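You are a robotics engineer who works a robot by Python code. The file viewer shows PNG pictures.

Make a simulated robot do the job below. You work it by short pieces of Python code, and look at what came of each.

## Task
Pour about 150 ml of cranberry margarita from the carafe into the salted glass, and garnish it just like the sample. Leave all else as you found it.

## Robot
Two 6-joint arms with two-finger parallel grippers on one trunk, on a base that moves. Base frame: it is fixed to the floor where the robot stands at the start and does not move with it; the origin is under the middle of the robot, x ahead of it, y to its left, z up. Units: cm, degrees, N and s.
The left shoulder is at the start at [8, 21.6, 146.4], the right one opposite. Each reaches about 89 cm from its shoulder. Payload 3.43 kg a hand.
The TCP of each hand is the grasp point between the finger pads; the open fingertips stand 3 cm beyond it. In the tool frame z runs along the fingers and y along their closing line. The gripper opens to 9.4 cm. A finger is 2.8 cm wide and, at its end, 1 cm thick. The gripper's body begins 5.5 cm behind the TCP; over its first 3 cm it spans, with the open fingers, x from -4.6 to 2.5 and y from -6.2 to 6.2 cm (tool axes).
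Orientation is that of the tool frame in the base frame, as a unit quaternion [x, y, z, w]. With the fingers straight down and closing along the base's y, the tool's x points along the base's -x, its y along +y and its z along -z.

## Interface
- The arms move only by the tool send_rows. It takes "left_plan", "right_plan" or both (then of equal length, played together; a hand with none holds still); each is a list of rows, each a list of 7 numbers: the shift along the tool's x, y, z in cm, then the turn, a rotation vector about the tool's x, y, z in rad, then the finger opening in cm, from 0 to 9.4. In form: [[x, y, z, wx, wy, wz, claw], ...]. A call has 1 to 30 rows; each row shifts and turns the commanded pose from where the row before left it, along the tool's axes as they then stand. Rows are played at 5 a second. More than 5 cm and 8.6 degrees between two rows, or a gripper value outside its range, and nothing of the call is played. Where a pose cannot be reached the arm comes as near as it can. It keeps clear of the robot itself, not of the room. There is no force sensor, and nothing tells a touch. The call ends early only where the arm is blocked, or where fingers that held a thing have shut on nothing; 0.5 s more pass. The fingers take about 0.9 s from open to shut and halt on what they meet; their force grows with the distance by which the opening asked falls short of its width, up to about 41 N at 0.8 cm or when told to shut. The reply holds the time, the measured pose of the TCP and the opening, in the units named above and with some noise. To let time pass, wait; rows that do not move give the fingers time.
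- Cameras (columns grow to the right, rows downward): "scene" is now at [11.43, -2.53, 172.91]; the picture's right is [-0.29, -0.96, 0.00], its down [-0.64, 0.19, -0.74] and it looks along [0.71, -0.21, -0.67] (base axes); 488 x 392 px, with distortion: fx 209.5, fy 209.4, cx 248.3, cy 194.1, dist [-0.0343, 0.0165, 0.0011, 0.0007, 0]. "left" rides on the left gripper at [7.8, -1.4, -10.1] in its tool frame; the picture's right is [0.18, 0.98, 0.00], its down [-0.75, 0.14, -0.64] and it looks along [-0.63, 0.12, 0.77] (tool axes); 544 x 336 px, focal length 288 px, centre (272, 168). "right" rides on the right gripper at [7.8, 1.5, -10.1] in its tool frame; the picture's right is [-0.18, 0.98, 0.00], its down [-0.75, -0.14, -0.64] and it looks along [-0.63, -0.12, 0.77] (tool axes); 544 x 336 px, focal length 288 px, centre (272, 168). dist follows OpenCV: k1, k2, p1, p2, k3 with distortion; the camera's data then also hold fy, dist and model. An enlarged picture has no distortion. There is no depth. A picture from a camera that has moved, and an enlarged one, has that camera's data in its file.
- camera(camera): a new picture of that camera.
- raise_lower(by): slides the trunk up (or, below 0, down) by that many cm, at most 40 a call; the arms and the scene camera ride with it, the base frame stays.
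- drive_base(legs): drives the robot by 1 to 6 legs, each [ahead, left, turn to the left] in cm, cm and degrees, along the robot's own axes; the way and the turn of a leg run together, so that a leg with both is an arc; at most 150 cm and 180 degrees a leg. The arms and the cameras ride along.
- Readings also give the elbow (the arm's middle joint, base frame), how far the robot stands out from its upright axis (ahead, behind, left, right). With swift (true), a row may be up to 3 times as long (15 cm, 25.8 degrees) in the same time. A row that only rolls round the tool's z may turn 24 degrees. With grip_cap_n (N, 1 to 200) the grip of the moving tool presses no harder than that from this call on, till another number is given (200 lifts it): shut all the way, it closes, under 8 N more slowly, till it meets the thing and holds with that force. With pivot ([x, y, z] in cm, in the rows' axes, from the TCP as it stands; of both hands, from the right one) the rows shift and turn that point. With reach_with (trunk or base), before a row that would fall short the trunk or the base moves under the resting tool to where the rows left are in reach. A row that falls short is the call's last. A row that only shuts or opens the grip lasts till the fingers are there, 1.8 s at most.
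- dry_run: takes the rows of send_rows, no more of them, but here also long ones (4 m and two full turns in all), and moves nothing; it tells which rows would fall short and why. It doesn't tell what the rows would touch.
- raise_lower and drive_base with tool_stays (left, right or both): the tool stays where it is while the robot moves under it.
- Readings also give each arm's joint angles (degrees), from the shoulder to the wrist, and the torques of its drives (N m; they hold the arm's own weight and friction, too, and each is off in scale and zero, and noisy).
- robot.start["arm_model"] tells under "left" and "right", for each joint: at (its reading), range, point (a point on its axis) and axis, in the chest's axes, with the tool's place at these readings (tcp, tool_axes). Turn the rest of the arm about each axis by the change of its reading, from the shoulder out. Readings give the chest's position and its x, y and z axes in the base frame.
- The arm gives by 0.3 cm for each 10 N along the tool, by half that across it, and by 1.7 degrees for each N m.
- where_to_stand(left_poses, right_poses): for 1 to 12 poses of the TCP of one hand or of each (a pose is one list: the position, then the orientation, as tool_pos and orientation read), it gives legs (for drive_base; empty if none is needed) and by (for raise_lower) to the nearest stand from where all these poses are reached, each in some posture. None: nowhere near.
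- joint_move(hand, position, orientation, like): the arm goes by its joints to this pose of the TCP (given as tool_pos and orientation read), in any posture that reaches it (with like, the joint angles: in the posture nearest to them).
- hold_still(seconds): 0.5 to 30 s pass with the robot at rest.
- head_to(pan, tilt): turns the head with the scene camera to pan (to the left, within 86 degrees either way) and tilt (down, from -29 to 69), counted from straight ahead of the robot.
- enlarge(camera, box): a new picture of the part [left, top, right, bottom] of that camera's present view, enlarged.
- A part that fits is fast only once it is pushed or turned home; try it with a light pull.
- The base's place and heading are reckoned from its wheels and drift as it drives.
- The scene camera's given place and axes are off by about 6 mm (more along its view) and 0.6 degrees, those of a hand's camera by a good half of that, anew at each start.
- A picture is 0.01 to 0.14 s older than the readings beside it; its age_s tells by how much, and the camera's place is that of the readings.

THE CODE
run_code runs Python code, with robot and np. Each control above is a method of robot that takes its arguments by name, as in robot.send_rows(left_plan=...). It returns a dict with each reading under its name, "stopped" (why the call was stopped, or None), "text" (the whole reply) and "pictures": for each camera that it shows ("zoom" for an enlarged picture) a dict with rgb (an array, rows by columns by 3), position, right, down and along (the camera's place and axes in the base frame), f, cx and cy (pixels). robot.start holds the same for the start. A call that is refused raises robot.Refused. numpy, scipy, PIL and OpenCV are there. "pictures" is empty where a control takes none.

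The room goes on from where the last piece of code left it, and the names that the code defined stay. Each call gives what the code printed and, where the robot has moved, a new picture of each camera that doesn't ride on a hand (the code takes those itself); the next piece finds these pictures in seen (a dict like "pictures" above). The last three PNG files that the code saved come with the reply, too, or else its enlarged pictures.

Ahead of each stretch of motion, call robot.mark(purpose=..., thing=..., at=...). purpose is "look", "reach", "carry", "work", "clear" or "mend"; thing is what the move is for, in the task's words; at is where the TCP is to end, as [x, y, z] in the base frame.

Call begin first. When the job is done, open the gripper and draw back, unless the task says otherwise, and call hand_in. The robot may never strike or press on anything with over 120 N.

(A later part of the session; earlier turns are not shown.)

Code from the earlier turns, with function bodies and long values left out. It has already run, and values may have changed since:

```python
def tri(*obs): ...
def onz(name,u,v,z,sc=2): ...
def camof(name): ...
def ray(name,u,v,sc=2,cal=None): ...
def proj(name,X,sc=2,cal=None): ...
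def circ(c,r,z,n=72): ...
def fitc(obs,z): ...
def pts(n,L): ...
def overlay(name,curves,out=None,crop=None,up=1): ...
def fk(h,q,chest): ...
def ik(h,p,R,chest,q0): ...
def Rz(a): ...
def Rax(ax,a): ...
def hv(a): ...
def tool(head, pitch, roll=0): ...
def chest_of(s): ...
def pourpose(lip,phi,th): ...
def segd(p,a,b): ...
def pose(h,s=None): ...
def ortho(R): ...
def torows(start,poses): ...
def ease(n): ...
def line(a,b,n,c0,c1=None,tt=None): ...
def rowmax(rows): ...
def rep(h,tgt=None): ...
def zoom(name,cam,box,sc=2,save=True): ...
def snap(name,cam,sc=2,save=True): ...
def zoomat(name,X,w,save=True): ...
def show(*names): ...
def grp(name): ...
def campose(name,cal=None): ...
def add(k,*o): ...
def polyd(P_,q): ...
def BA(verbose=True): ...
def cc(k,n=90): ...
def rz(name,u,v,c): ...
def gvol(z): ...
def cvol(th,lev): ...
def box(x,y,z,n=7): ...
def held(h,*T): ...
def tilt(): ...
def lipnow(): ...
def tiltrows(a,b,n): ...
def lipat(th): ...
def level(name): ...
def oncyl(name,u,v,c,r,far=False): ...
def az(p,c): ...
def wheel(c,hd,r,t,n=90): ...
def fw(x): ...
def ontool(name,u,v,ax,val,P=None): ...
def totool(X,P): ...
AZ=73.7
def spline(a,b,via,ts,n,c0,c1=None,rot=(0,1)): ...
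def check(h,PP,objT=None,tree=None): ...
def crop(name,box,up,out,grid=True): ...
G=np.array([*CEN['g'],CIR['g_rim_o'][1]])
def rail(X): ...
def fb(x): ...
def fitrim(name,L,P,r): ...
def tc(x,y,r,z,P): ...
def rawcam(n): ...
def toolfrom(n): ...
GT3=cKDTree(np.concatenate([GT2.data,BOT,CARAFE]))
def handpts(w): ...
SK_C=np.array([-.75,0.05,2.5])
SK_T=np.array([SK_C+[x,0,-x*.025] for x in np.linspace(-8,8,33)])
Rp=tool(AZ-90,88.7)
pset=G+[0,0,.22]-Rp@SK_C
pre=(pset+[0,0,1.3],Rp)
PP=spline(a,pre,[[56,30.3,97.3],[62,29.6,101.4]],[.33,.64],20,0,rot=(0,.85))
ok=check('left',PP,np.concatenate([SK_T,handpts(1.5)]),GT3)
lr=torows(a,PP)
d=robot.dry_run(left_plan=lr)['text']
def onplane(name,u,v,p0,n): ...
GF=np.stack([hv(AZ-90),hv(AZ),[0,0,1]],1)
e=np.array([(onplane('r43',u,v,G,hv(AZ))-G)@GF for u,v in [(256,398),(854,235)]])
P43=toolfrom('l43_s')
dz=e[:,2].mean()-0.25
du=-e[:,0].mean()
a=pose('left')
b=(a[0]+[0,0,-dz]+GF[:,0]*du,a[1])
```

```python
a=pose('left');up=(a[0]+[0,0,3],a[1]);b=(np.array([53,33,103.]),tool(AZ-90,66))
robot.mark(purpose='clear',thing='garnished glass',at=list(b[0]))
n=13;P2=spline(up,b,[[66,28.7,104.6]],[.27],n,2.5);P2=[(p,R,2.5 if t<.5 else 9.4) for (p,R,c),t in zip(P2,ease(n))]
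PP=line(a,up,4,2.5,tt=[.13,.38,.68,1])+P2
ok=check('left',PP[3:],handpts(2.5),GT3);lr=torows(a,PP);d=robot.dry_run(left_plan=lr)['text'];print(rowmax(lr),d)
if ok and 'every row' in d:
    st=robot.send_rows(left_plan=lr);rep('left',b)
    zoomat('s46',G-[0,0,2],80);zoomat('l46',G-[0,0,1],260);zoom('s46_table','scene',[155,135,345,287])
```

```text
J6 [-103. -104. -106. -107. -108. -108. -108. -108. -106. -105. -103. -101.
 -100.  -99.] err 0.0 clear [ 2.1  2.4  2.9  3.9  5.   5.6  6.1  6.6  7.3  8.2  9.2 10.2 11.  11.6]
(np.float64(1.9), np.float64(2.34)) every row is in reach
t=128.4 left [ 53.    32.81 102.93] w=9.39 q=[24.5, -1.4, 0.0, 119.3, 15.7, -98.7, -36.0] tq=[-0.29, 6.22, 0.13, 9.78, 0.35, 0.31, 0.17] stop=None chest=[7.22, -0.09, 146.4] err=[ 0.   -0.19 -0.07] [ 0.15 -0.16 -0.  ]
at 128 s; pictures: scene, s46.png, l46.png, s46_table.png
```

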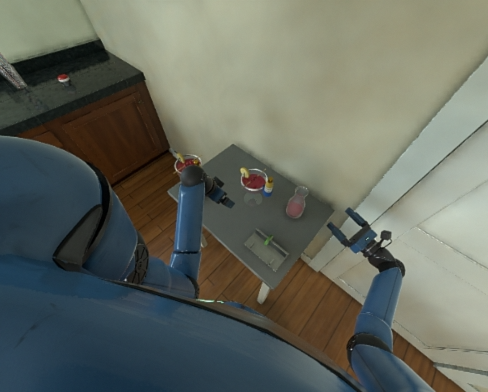

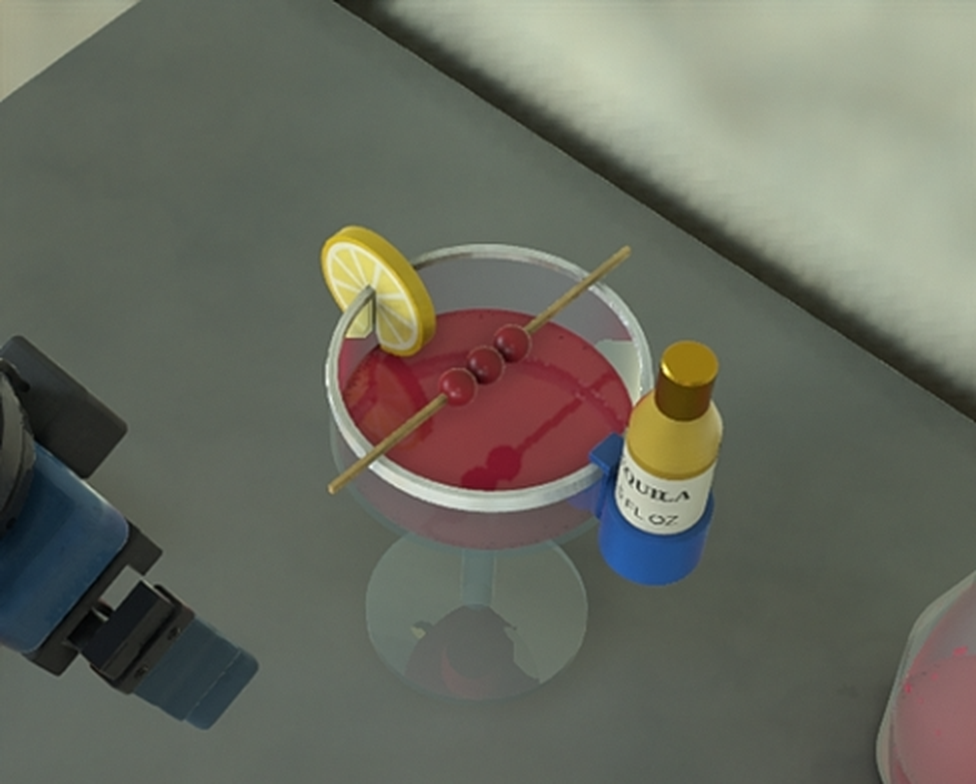

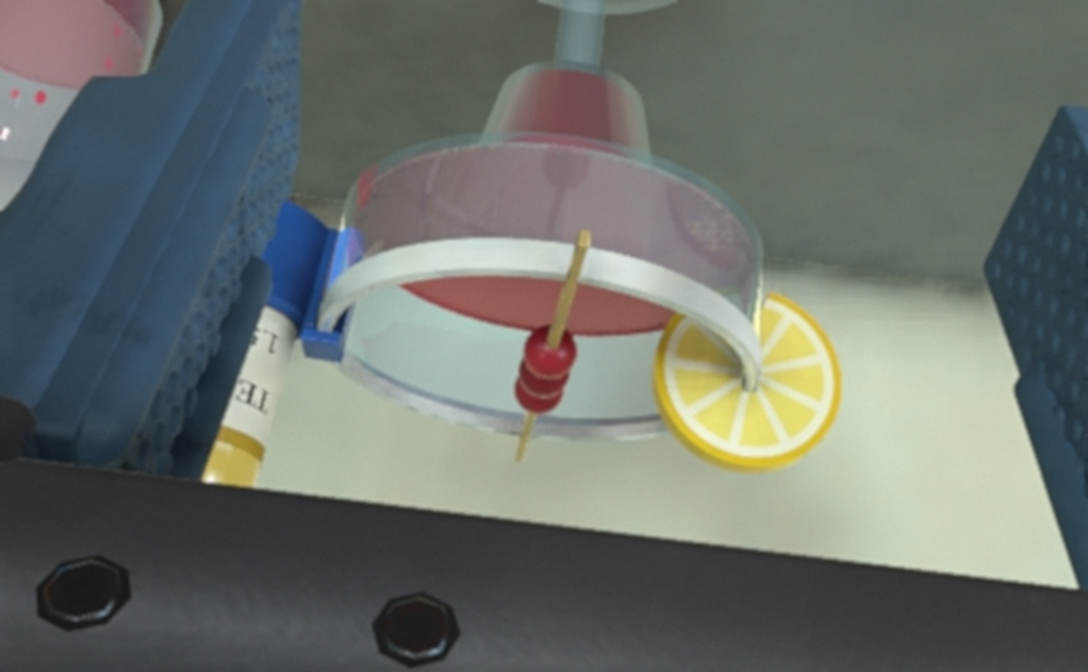

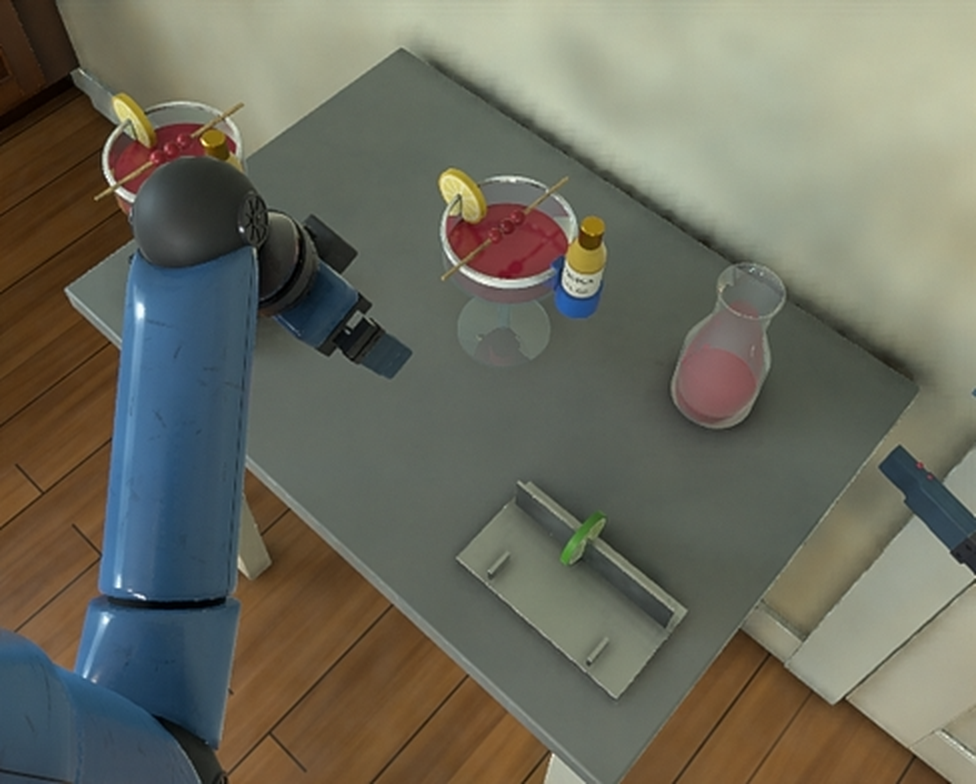

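```python
st=robot.hold_still(seconds=3)
zoomat('s47',G-[0,0,2],80);zoomat('r47',G+[0,0,1],170)
print(np.array([(onplane('r45',u,v,G,hv(AZ))-G)@GF for u,v in [(251,451),(843,301)]]))
```

```text
[[-8.2   0.    0.13]
 [ 7.8  -0.    0.1 ]]
at 131 s; pictures: scene, s47.png, r47.png
```

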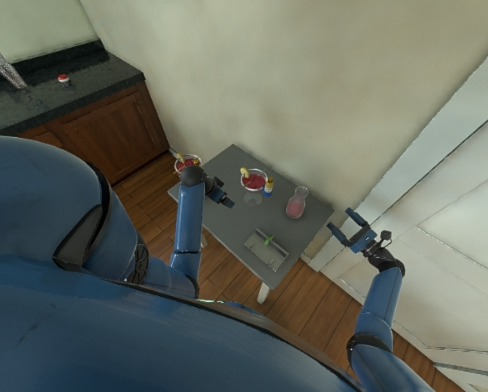

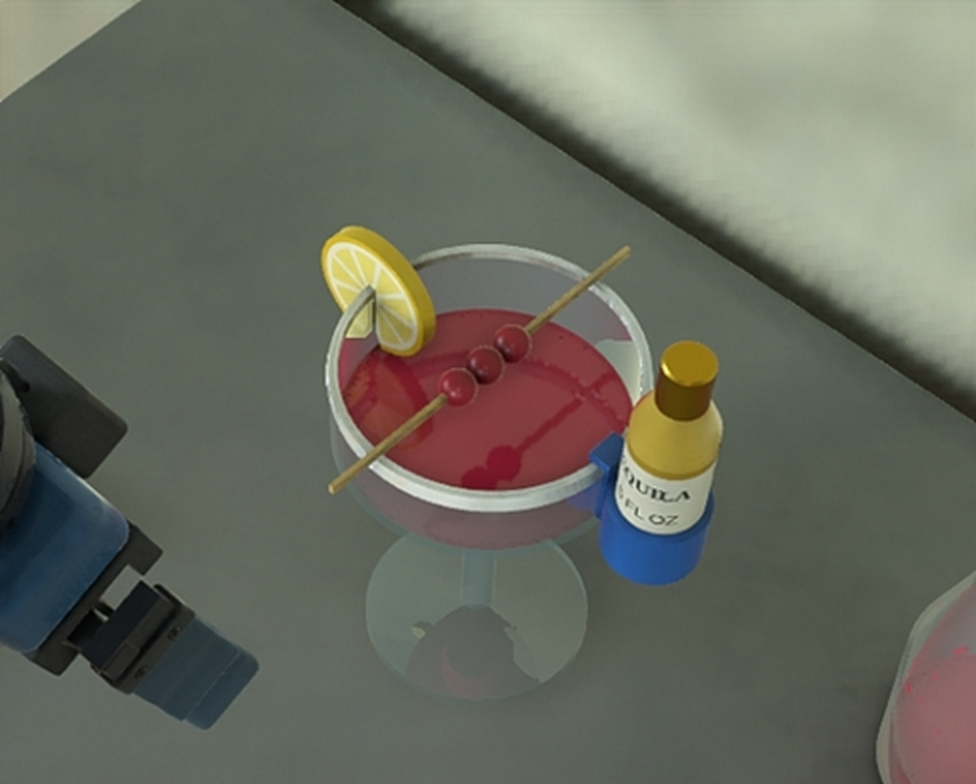

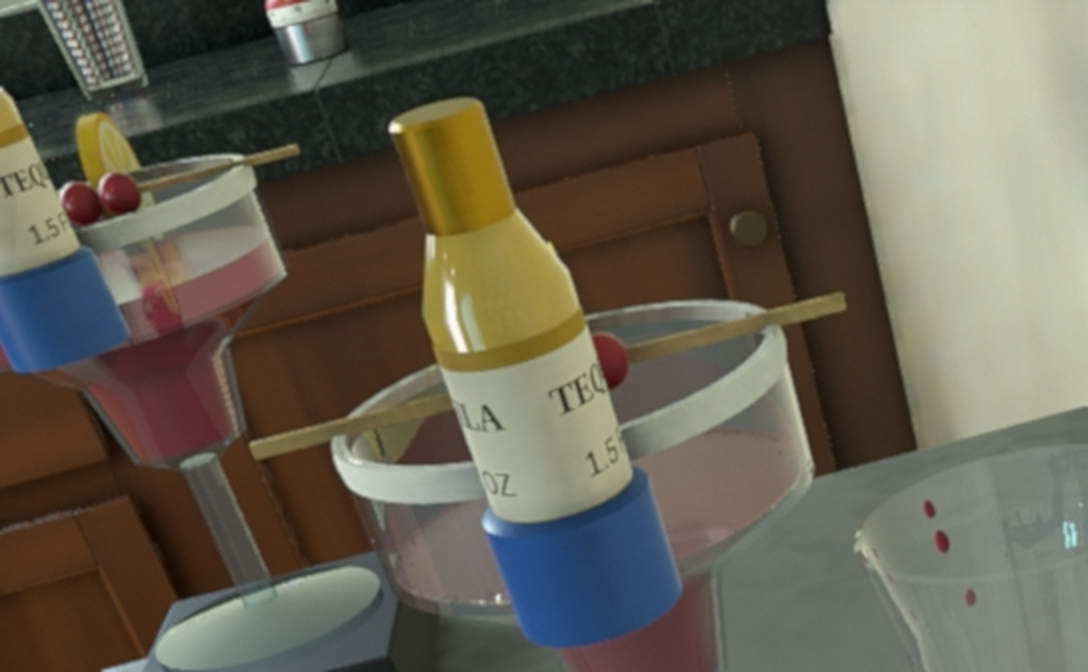

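Request:
hand_in()

```text
Handed in.
```

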